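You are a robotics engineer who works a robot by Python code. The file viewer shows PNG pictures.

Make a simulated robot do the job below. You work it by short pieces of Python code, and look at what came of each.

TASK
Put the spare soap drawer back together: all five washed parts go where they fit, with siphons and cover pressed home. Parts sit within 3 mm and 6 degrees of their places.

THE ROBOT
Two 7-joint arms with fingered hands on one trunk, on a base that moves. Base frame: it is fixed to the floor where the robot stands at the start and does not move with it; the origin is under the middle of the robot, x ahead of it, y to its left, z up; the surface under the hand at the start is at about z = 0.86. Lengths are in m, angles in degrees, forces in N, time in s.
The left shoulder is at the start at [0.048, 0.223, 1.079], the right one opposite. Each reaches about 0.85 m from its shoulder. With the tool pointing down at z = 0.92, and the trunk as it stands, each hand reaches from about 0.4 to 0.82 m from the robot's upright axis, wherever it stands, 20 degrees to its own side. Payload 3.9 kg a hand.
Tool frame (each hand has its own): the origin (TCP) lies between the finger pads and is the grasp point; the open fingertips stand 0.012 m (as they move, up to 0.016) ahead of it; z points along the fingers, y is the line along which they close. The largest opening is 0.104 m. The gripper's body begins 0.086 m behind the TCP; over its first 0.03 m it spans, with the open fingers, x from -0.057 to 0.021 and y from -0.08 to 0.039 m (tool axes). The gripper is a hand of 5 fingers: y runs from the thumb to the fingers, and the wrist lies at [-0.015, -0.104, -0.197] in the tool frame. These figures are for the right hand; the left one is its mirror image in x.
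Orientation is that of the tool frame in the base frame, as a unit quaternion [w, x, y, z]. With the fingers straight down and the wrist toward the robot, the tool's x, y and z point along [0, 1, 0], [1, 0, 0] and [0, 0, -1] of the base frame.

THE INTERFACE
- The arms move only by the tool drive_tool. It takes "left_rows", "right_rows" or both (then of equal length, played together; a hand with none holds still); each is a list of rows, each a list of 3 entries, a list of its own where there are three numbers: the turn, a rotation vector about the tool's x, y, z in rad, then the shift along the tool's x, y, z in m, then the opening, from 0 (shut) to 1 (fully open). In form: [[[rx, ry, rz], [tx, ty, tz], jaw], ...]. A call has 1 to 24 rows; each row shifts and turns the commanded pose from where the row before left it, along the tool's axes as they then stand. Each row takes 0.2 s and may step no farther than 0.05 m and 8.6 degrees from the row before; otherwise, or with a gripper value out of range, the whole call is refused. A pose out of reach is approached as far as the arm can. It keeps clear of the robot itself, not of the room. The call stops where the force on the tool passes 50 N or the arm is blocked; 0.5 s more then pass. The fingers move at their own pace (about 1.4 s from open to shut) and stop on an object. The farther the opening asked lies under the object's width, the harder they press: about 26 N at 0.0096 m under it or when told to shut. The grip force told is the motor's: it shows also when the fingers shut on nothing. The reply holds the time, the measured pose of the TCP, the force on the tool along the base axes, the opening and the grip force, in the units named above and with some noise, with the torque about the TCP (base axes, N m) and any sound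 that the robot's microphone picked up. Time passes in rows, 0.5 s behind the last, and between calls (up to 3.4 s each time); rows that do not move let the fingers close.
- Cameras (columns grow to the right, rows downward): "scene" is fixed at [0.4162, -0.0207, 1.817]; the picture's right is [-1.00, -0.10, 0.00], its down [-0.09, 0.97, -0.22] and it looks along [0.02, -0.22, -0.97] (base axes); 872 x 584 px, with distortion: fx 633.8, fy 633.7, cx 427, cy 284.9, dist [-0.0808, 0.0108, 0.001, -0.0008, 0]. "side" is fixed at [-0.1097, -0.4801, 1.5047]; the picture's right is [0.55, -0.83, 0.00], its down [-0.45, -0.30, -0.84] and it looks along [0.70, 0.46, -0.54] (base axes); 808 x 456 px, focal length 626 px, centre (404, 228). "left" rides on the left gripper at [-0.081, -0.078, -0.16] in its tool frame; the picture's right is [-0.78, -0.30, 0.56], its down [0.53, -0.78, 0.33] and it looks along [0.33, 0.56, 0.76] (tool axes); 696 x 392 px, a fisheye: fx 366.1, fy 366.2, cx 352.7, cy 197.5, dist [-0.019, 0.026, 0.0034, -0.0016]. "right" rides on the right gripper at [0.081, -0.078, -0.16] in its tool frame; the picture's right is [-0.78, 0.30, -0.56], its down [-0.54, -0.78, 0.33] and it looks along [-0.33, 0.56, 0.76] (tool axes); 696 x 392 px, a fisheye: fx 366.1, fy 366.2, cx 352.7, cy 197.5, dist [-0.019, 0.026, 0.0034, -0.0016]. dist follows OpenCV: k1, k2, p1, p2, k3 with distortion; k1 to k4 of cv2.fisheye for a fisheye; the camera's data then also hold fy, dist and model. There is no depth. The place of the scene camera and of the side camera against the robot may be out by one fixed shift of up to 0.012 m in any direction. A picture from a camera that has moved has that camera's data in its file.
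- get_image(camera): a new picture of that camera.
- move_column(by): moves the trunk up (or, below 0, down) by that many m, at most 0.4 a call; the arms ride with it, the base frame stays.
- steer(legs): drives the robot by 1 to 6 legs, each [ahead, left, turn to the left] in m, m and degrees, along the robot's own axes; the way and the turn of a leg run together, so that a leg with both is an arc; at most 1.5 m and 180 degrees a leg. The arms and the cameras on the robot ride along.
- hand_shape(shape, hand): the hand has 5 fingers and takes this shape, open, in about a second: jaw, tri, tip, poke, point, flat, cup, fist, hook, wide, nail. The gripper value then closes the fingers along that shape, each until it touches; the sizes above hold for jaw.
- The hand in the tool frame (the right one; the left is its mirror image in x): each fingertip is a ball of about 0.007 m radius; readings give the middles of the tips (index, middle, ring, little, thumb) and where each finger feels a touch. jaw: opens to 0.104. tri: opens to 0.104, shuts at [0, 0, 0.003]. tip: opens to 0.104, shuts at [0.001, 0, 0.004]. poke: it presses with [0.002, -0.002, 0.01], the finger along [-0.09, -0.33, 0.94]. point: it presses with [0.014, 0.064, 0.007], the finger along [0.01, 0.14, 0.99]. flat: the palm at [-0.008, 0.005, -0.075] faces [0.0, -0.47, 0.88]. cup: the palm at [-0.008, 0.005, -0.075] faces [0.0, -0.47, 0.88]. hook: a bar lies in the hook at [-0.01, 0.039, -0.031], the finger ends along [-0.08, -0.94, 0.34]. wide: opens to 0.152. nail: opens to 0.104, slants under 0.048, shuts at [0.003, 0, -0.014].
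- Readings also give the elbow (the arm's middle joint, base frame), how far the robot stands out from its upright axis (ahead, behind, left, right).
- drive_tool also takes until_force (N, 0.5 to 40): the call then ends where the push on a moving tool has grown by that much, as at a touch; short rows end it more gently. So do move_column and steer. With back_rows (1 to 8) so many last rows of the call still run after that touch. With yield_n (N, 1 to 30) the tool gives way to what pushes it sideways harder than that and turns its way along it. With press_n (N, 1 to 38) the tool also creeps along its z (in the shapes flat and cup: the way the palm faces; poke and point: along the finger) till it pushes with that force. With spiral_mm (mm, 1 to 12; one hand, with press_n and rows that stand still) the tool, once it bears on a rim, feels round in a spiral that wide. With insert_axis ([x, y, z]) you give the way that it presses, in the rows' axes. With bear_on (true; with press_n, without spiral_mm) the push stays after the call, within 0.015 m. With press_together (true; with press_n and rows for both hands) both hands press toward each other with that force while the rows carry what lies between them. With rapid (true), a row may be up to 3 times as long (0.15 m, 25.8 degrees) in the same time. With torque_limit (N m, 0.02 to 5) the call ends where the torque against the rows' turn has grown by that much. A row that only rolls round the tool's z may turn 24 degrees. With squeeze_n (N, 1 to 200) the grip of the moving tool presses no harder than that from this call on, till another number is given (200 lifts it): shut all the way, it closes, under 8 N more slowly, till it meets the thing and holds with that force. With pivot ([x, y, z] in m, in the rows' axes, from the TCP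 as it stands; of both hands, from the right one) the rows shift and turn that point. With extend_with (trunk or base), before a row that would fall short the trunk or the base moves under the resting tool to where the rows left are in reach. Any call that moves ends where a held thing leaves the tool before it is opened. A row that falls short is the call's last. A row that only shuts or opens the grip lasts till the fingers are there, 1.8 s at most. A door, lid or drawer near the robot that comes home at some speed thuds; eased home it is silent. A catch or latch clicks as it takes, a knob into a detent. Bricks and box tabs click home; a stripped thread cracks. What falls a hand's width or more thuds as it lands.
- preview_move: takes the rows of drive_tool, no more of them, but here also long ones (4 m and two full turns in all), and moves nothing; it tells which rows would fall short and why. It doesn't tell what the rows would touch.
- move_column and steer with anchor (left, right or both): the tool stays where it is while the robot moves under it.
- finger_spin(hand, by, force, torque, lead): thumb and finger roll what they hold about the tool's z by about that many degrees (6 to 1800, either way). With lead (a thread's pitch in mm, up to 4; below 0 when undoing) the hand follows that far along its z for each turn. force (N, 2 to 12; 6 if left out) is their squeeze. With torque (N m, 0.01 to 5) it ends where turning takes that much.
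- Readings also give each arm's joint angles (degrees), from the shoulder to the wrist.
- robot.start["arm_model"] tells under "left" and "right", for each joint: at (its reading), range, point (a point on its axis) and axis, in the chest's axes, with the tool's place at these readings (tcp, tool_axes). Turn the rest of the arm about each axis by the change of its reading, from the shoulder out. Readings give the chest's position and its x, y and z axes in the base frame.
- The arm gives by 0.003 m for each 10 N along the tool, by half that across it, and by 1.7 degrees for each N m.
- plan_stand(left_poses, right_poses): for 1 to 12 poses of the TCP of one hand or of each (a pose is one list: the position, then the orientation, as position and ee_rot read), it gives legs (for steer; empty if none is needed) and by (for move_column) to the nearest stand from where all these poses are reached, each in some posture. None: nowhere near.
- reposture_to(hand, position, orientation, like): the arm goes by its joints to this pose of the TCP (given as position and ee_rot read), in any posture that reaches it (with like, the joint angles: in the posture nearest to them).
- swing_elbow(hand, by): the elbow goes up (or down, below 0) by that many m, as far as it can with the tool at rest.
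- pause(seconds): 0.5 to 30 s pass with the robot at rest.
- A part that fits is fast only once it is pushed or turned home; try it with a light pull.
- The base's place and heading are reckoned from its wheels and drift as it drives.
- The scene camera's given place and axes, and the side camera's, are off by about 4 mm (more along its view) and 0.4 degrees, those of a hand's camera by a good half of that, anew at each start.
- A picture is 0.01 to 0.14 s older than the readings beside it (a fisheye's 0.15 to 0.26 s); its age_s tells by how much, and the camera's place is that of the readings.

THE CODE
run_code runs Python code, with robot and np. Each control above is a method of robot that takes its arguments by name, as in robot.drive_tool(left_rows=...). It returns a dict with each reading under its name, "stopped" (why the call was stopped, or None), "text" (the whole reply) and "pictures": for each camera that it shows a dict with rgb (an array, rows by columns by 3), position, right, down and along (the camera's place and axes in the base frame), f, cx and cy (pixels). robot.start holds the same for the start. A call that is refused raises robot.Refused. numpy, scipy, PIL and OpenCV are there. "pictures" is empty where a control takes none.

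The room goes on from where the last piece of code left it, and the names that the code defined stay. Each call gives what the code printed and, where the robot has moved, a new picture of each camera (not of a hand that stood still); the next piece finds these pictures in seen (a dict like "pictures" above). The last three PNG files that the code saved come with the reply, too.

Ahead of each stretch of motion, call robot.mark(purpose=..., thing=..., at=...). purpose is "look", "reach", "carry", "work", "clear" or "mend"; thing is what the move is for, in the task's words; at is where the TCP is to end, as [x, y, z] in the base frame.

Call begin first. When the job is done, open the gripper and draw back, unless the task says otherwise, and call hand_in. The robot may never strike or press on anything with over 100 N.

Request:
begin()

```text
The code runs in /workdir/runs/start0.
time_s: 0.0
left_position: [0.479, 0.0206, 1.1523]
left_ee_rot: [-0.001, 0.707, 0.708, -0.001]
left_ft_force: [-0.5, -0.2, -0.2]
left_ft_torque: [-0.02, 0.0, 0.01]
left_width: 0.1035
left_finger_force: 0.0
left_shape: jaw
left_fingertips: [[-0.006, 0.0575, 0.0029], [0.0111, 0.0584, 0.0041], [0.0286, 0.0604, -0.0005], [0.0429, 0.0565, -0.0191], [-0.0003, -0.0583, 0.002]]
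left_joint angles: [114.5, 14.5, -59.1, 93.0, 69.9, -115.2, 68.6]
left_elbow: [0.3514, 0.2872, 1.1869]
right_position: [0.3588, -0.411, 1.1932]
right_ee_rot: [-0.002, 0.707, 0.707, 0.0]
right_ft_force: [-0.8, -1.0, 0.5]
right_ft_torque: [0.02, 0.01, -0.02]
right_width: 0.1034
right_finger_force: 0.1
right_shape: jaw
right_fingertips: [[0.0065, 0.0572, 0.0031], [-0.0107, 0.0586, 0.0045], [-0.028, 0.0586, 0.0003], [-0.0426, 0.0565, -0.0188], [0.0003, -0.0596, 0.002]]
right_joint angles: [125.9, 74.8, -56.3, 103.0, 93.6, -115.3, 28.3]
right_elbow: [0.131, -0.5361, 1.1364]
trunk travel left (down, up): [-0.2, 0.191]
robot x, y, heading: [-0.0008, 0.0001, -0.1]
stands out: [0.555, 0.415, 0.358, 0.606]
chest position: [0.0089, -0.0022, 1.0833]
chest axes: [[0.9912, 0.0002, -0.1324], [0.0, 1.0, 0.0018], [0.1324, -0.0018, 0.9912]]
at 0 s; pictures: scene, right, left, side
```

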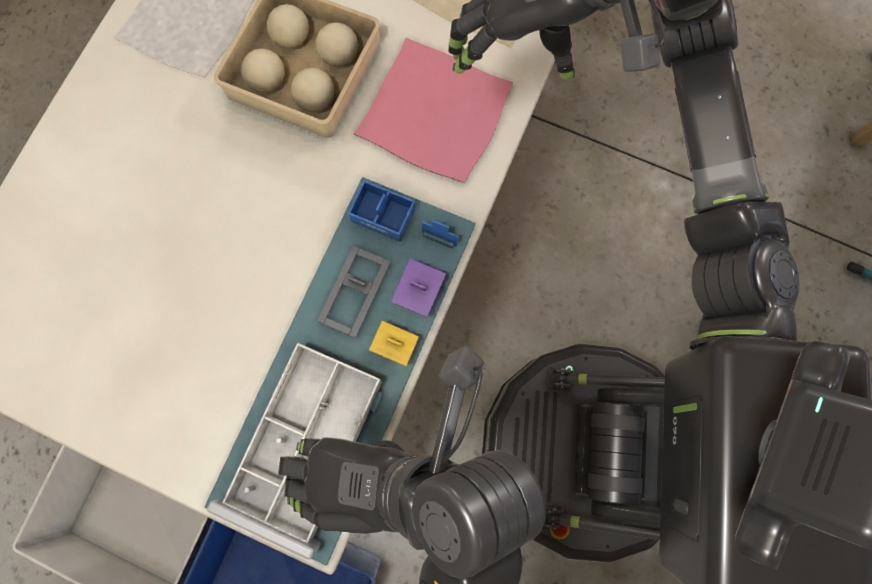

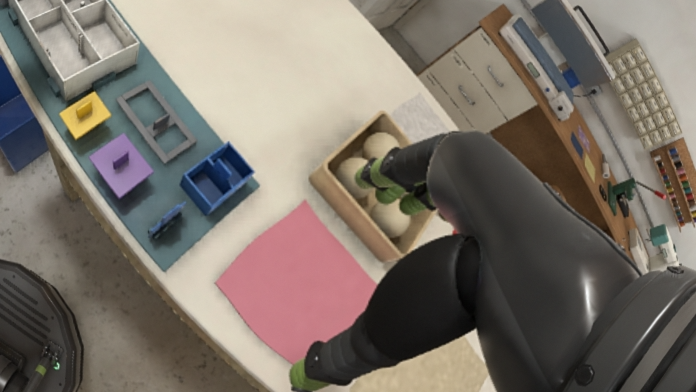

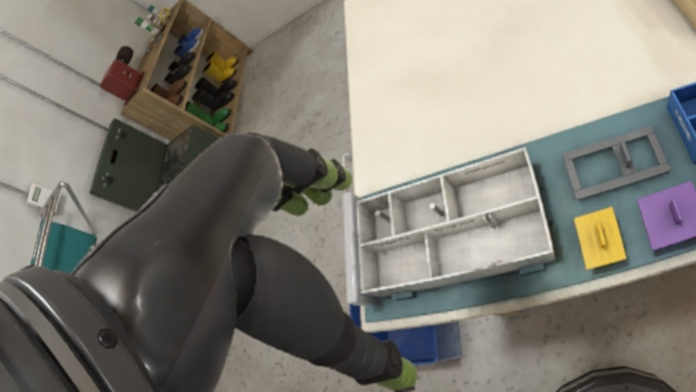

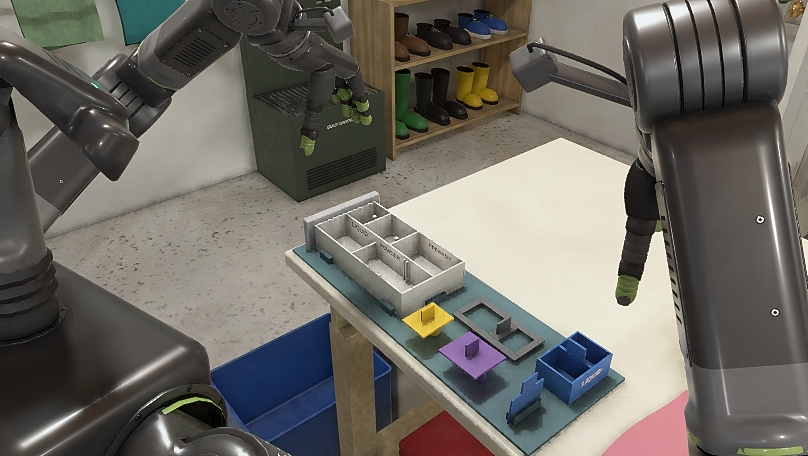

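```python
import numpy as np, cv2
from PIL import Image
S=robot.start
print(S.keys())
for k,v in S['pictures'].items():
    print(k,{a:(b if a!='rgb' else b.shape) for a,b in v.items()})
print(S['arm_model'])
def crop(p,x0,y0,x1,y1,s,name):
    im=p['rgb'] if isinstance(p,dict) else p
    c=np.ascontiguousarray(im[y0:y1,x0:x1])
    c=cv2.resize(c,None,fx=s,fy=s,interpolation=cv2.INTER_CUBIC)
    Image.fromarray(c).save(name)
P0=S['pictures']
crop(P0['scene'],190,160,490,584,3,'a.png')
crop(P0['side'],280,170,640,456,4,'b.png')
crop(P0['left'],330,70,696,340,4,'c.png')
```

```text
dict_keys(['stopped', 'text', 'time_s', 'left_position', 'left_ee_rot', 'left_ft_force', 'left_ft_torque', 'left_width', 'left_finger_force', 'left_shape', 'left_fingertips', 'left_joint angles', 'left_elbow', 'right_position', 'right_ee_rot', 'right_ft_force', 'right_ft_torque', 'right_width', 'right_finger_force', 'right_shape', 'right_fingertips', 'right_joint angles', 'right_elbow', 'trunk travel left (down, up)', 'robot x, y, heading', 'stands out', 'chest position', 'chest axes', 'pictures', 'arm_model'])
scene {'position': array([ 0.4162, -0.0207,  1.817 ]), 'right': array([-0.9953, -0.0967,  0.    ]), 'down': array([-0.0942,  0.9703, -0.2227]), 'along': array([ 0.0215, -0.2217, -0.9749]), 'f': 633.8, 'cx': 427.0, 'cy': 284.9, 'fy': 633.7, 'dist': array([-0.0808,  0.0108,  0.001 , -0.0008,  0.    ]), 'model': 'radial', 'age_s': 0.045, 'rgb': (584, 872, 3)}
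right {'position': array([ 0.2805, -0.3302,  1.3528]), 'right': array([ 0.297 , -0.7764,  0.5558]), 'down': array([-0.7766, -0.5351, -0.3326]), 'along': array([ 0.5556, -0.3328, -0.7619]), 'f': 366.1, 'cx': 352.7, 'cy': 197.5, 'fy': 366.2, 'dist': array([-0.019 ,  0.026 ,  0.0034, -0.0016]), 'model': 'fisheye', 'age_s': 0.189, 'rgb': (392, 696, 3)}
left {'position': array([ 0.4014, -0.0596,  1.3117]), 'right': array([-0.2962, -0.776 , -0.5569]), 'down': array([-0.7776,  0.5344, -0.3312]), 'along': array([ 0.5546,  0.3349, -0.7617]), 'f': 366.1, 'cx': 352.7, 'cy': 197.5, 'fy': 366.2, 'dist': array([-0.019 ,  0.026 ,  0.0034, -0.0016]), 'model': 'fisheye', 'age_s': 0.243, 'rgb': (392, 696, 3)}
side {'position': array([-0.1097, -0.4801,  1.5047]), 'right': array([ 0.5535, -0.8329,  0.    ]), 'down': array([-0.453 , -0.301 , -0.8391]), 'along': array([ 0.6989,  0.4644, -0.5439]), 'f': 626.4, 'cx': 404.0, 'cy': 228.0, 'age_s': 0.045, 'rgb': (456, 808, 3)}
{'left': {'at': [114.48, 14.49, -59.06, 92.95, 69.94, -115.18, 68.62], 'range': [[-66.0, 170.0], [-23.0, 147.0], [-147.0, 147.0], [2.0, 144.0], [-164.0, 164.0], [-115.0, 115.0], [-172.0, 172.0]], 'point': [[0.0387, 0.1555, 0.0002], [0.0387, 0.225, 0.0001], [0.1253, 0.2496, 0.0396], [0.3269, 0.2905, 0.1429], [0.3383, 0.2133, 0.2035], [0.3251, 0.0403, 0.3138], [0.3637, 0.0402, 0.2747]], 'axis': [[-0.0002, -1.0, 0.0018], [-0.4155, 0.0017, 0.9096], [-0.8807, -0.2507, -0.4018], [0.4732, -0.4992, -0.7258], [0.0639, 0.8412, -0.5369], [-0.663, -0.3663, -0.6529], [-0.7022, 0.002, 0.712]], 'slides': [False, False, False, False, False, False, False], 'tcp': [0.4548, 0.0248, 0.1322], 'tool_axes': [[0.0, 1.0, -0.0028], [0.9912, 0.0003, 0.1324], [0.1324, -0.0027, -0.9912]]}, 'right': {'at': [125.9, 74.78, -56.27, 102.95, 93.61, -115.25, 28.26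], 'range': [[-66.0, 170.0], [-23.0, 147.0], [-147.0, 147.0], [2.0, 144.0], [-164.0, 164.0], [-115.0, 115.0], [-172.0, 172.0]], 'point': [[0.0386, -0.1516, 0.0008], [0.0386, -0.2211, 0.0009], [0.0595, -0.3159, 0.0162], [0.1146, -0.5327, 0.0704], [0.1461, -0.5089, 0.161], [0.2011, -0.4204, 0.3382], [0.2397, -0.4205, 0.2991]], 'axis': [[-0.0002, -1.0, 0.0018], [0.5874, -0.0016, -0.8093], [0.2122, -0.9647, 0.1559], [-0.9222, -0.1449, 0.3585], [0.2675, 0.4305, 0.862], [0.3369, -0.88, 0.3349], [0.7024, -0.0021, -0.7118]], 'slides': [False, False, False, False, False, False, False], 'tcp': [0.3307, -0.4059, 0.1565], 'tool_axes': [[0.0002, 1.0, -0.0027], [0.9912, 0.0002, 0.1326], [0.1326, -0.0027, -0.9912]]}}
at 0 s; pictures: a.png, b.png, c.png
```

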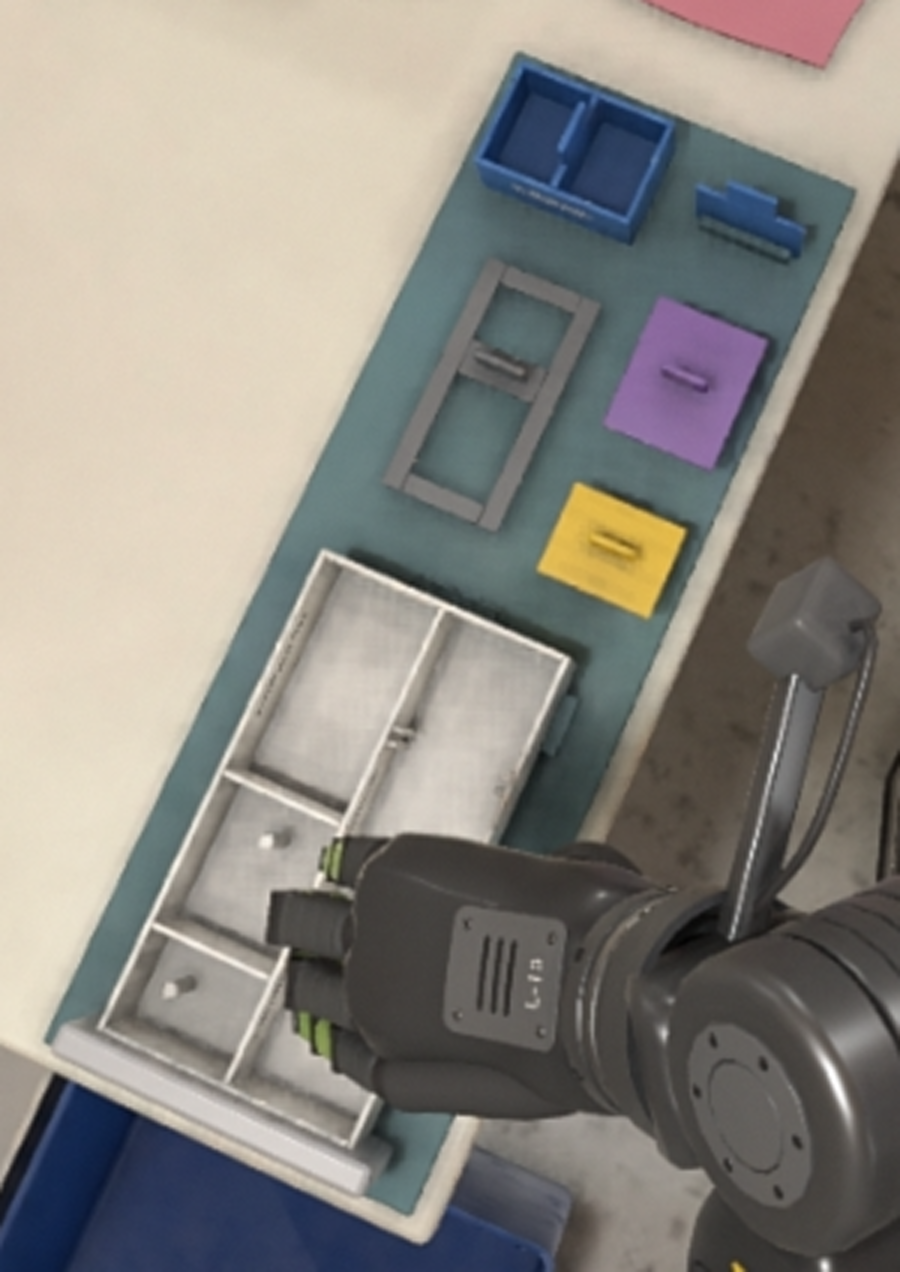

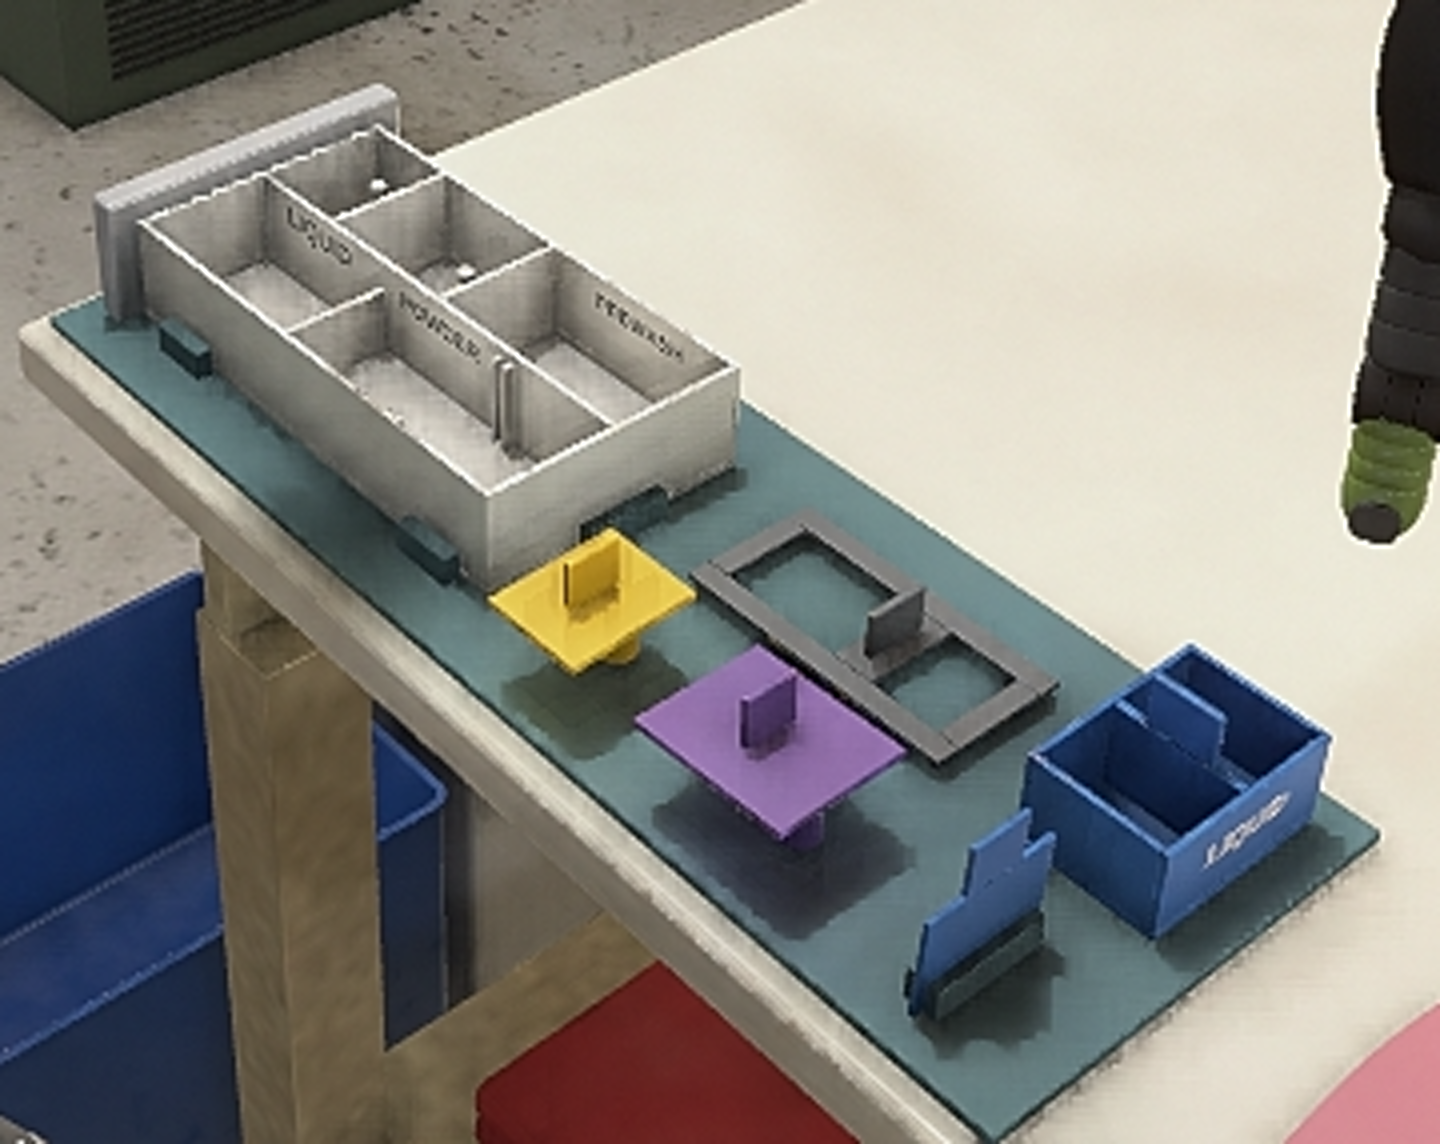

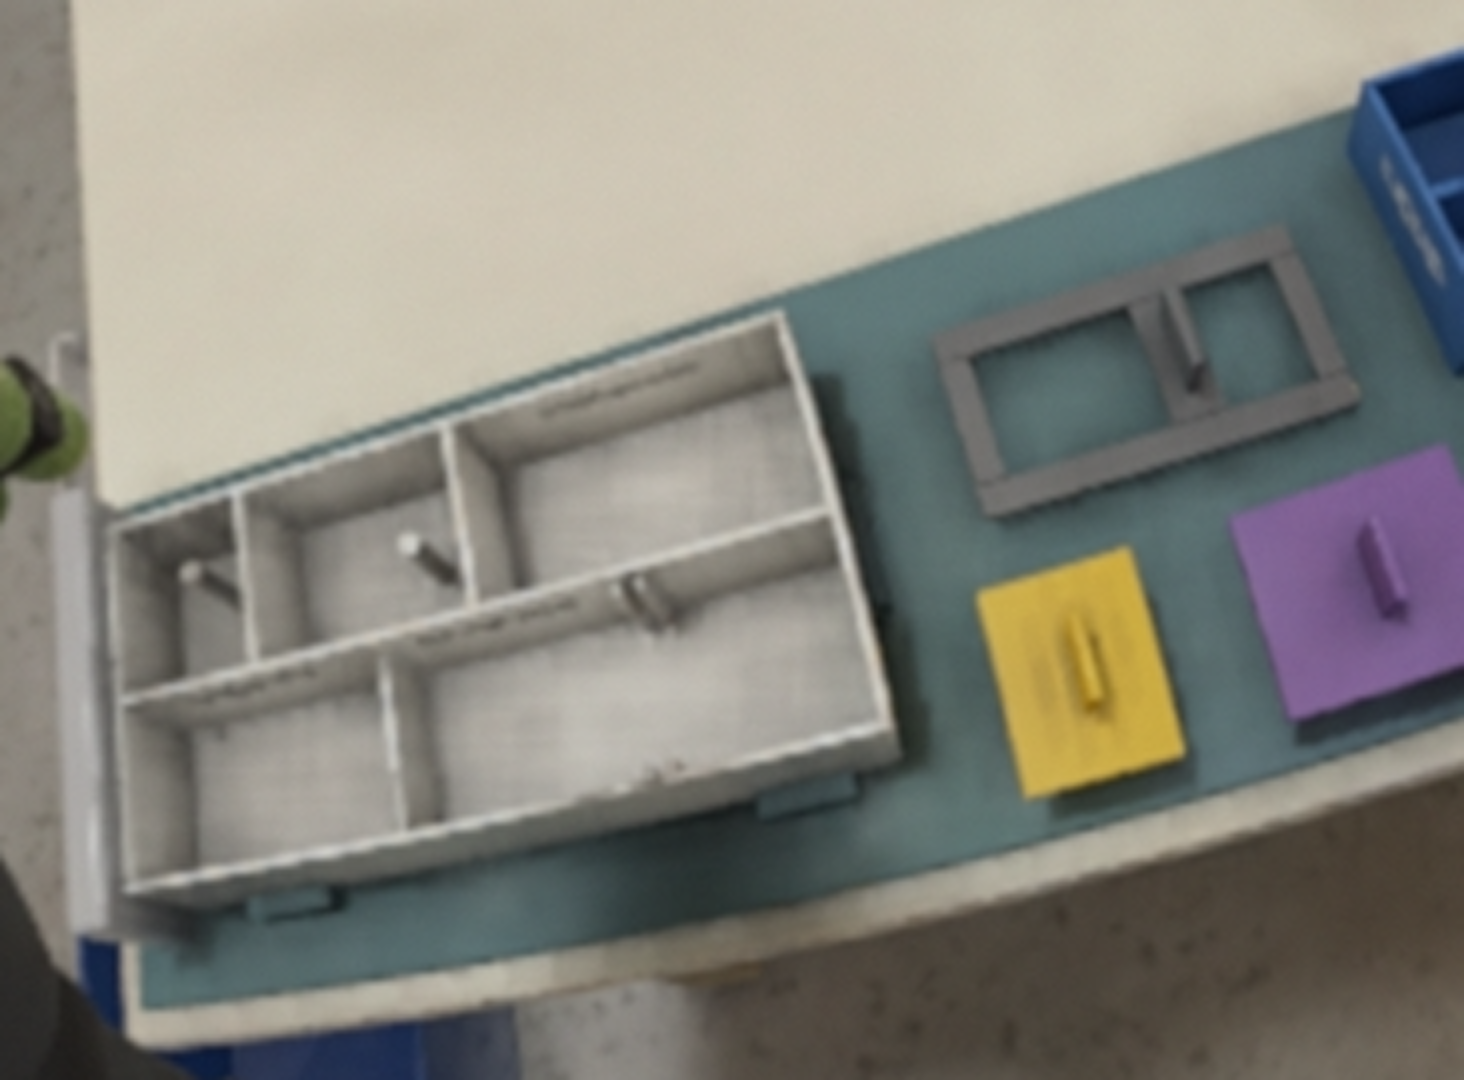

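```python
from scipy.spatial.transform import Rotation as Rot
from scipy.optimize import least_squares
def camR(p): 
    R=np.array([p['right'],p['down'],p['along']],float)
    U,_,Vt=np.linalg.svd(R); return U@Vt
def proj(p,X):
    X=np.atleast_2d(np.asarray(X,float)); c=(X-p['position'])@camR(p).T
    x=c[:,0]/c[:,2]; y=c[:,1]/c[:,2]
    m=p.get('model'); fy=p.get('fy',p['f'])
    if m=='fisheye':
        r=np.hypot(c[:,0],c[:,1]); th=np.arctan2(r,c[:,2]); k=p['dist']
        td=th*(1+k[0]*th**2+k[1]*th**4+k[2]*th**6+k[3]*th**8)
        x=c[:,0]/np.maximum(r,1e-12)*td; y=c[:,1]/np.maximum(r,1e-12)*td
    elif m=='radial':
        k1,k2,p1,p2,k3=p['dist']; r2=x*x+y*y; s=1+k1*r2+k2*r2**2+k3*r2**3
        x,y=x*s+2*p1*x*y+p2*(r2+2*x*x), y*s+p1*(r2+2*y*y)+2*p2*x*y
    return np.stack([p['f']*x+p['cx'],fy*y+p['cy']],1)
def ray(p,uv):
    uv=np.atleast_2d(np.asarray(uv,float)); fy=p.get('fy',p['f'])
    K=np.array([[p['f'],0,p['cx']],[0,fy,p['cy']],[0,0,1]]); m=p.get('model')
    if m=='fisheye':
        xd=(uv[:,0]-p['cx'])/p['f']; yd=(uv[:,1]-p['cy'])/fy; td=np.hypot(xd,yd); th=td.copy(); k=p['dist']
        for _ in range(20): th=td/(1+k[0]*th**2+k[1]*th**4+k[2]*th**6+k[3]*th**8)
        d=np.stack([np.sin(th)*xd/np.maximum(td,1e-12),np.sin(th)*yd/np.maximum(td,1e-12),np.cos(th)],1)
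    else:
        if m=='radial': n=cv2.undistortPoints(uv.reshape(-1,1,2),K,np.array(p['dist'])).reshape(-1,2)
        else: n=(uv-[p['cx'],p['cy']])/p['f']
        d=np.c_[n,np.ones(len(n))]
    d=d@camR(p); return d/np.linalg.norm(d,axis=1,keepdims=True)
def onz(p,uv,z):
    d=ray(p,uv); t=(z-p['position'][2])/d[:,2]; return p['position']+d*t[:,None]
def tri(obs):
    A=np.zeros((3,3)); b=np.zeros(3)
    for p,uv in obs:
        d=ray(p,uv)[0]; M=np.eye(3)-np.outer(d,d); A+=M; b+=M@p['position']
    X=np.linalg.solve(A,b); return X,[np.round(proj(p,X)[0]-uv,1) for p,uv in obs]
def avg(cam,n=8):
    ims=[];ps=[]
    for i in range(n):
        r=robot.get_image(camera=cam); p=r['pictures'][cam]; ims.append(p['rgb'].astype(float)); ps.append(p)
    p=dict(p); p['rgb']=np.clip(np.mean(ims,0)+.5,0,255).astype(np.uint8)
    for k in ['position','right','down','along']: p[k]=np.mean([q[k] for q in ps],0)
    return p
r=robot.get_image(camera='scene'); print(r['text'], r.keys())
A0={c:avg(c) for c in ['scene','side','left','right']}
for c in A0: print(c,A0[c]['position'],A0[c]['along'])
crop(A0['right'],0,0,280,290,5,'a.png')
crop(A0['side'],390,280,640,456,6,'b.png')
crop(A0['side'],290,180,480,330,8,'c.png')
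```

```text
taken dict_keys(['stopped', 'text', 'taken', 'pictures'])
scene [ 0.4162 -0.0207  1.817 ] [ 0.0215 -0.2217 -0.9749]
side [-0.1097 -0.4801  1.5047] [ 0.6989  0.4644 -0.5439]
left [ 0.4014 -0.0596  1.3117] [ 0.5546  0.3349 -0.7617]
right [ 0.2805 -0.3302  1.3528] [ 0.5556 -0.3328 -0.7619]
at 0 s; pictures: a.png, b.png, c.png
```

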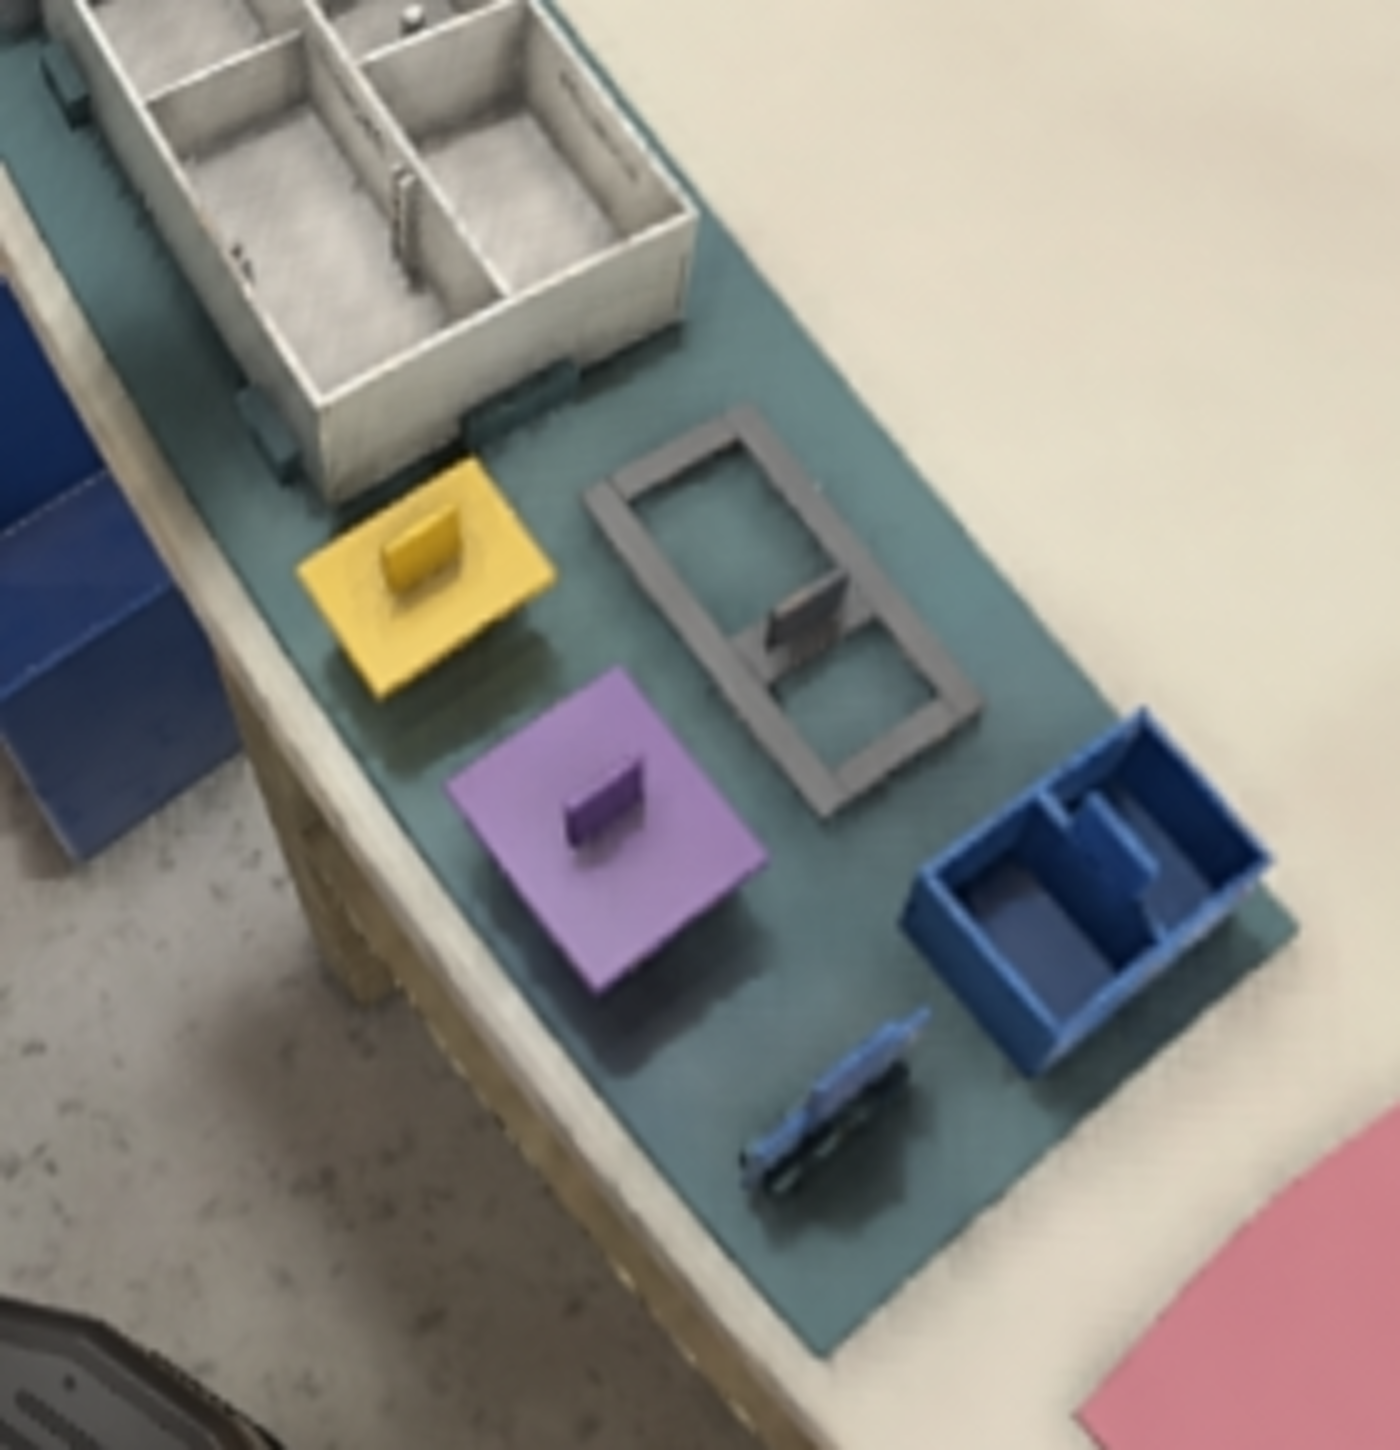

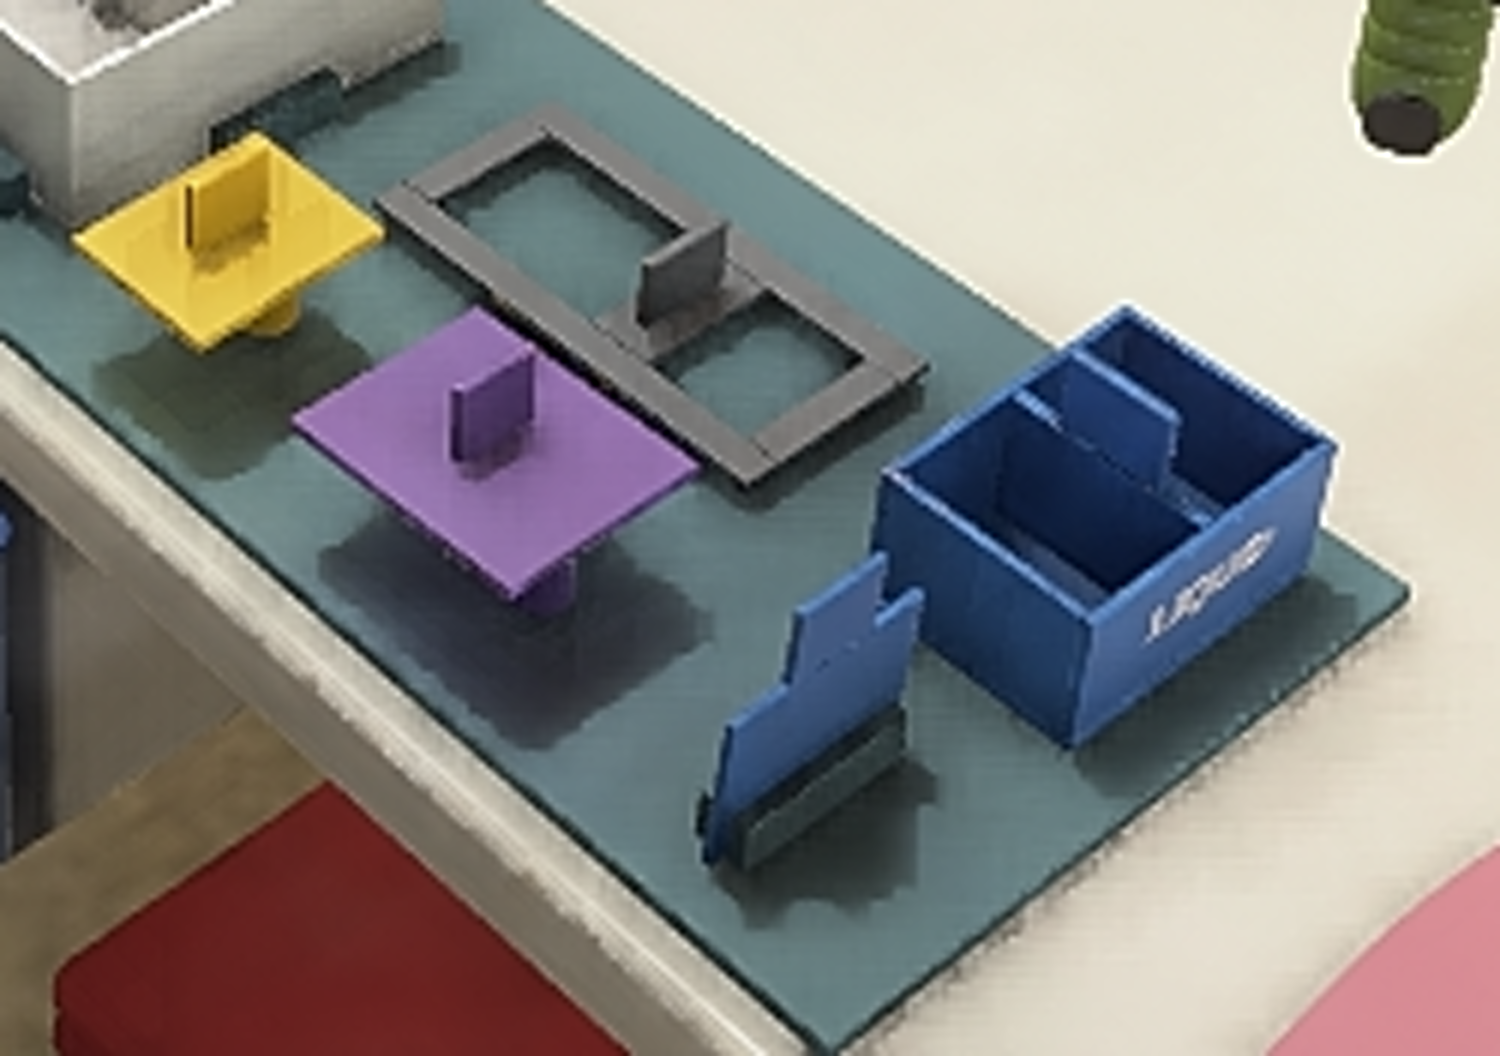

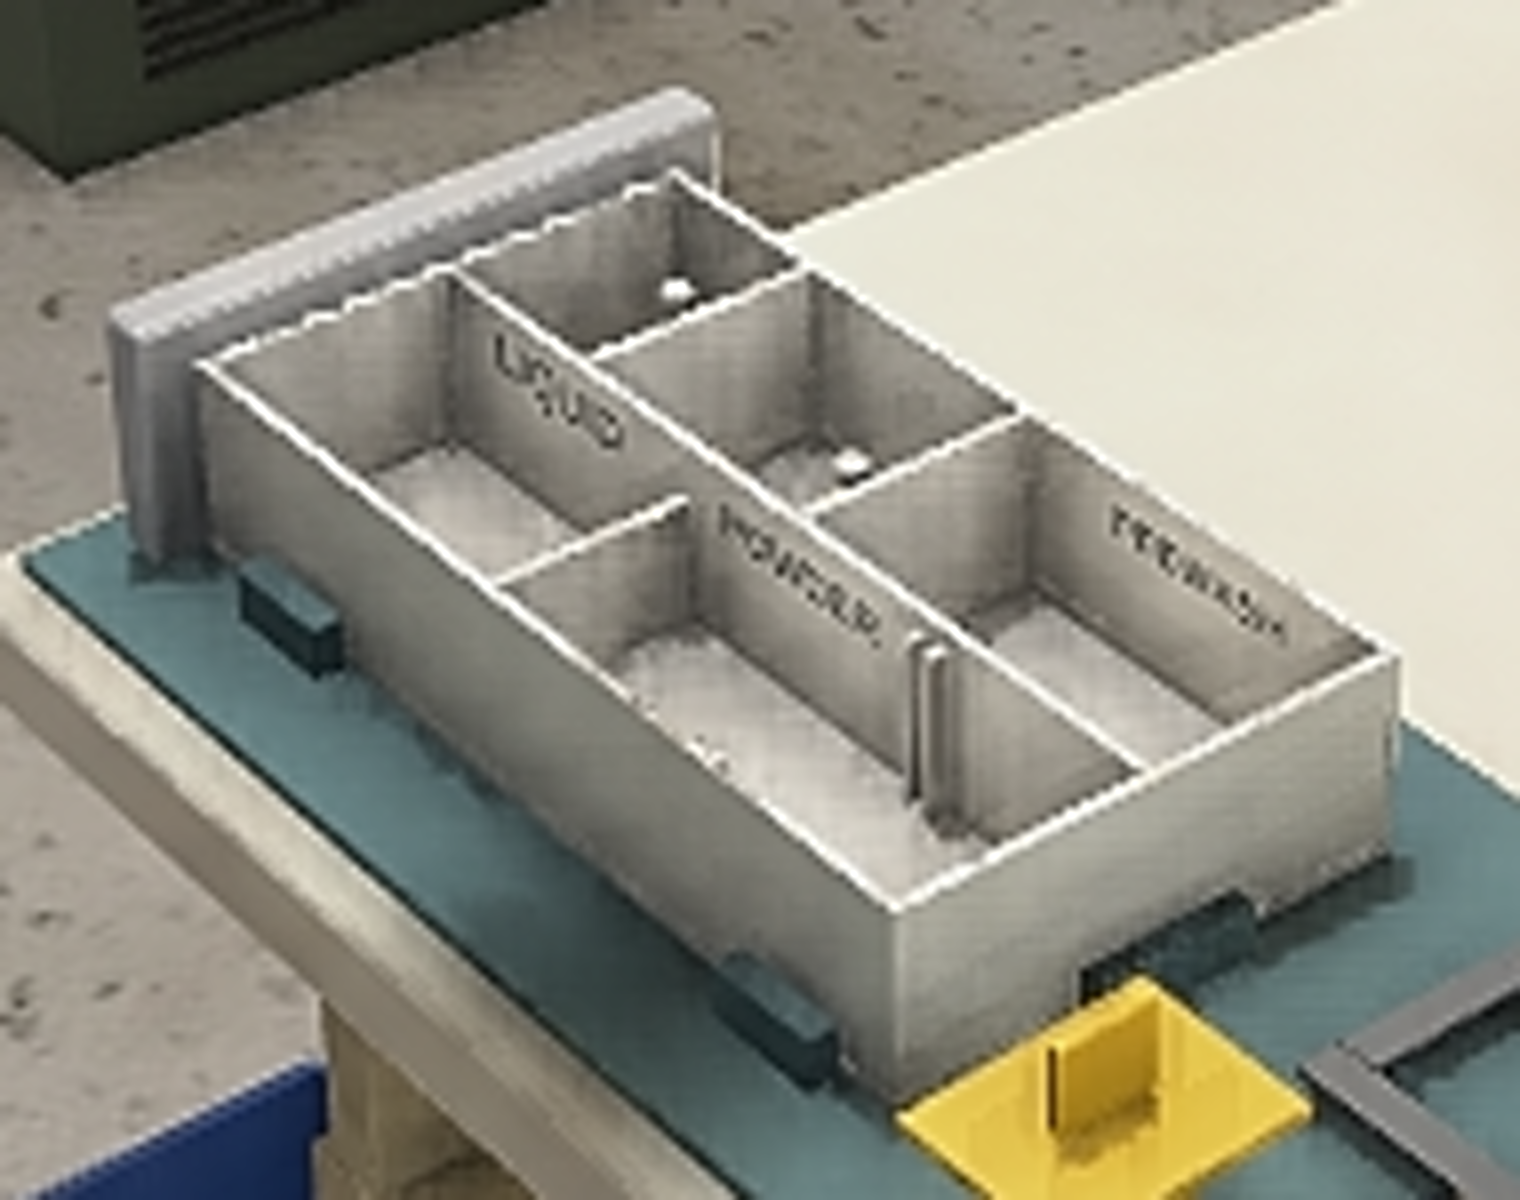

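```python
crop(A0['scene'],310,170,485,375,7,'a.png')
crop(A0['scene'],200,330,400,575,6,'b.png')
crop(A0['left'],540,75,696,280,7,'c.png')
```

```text
at 0 s; pictures: a.png, b.png, c.png
```

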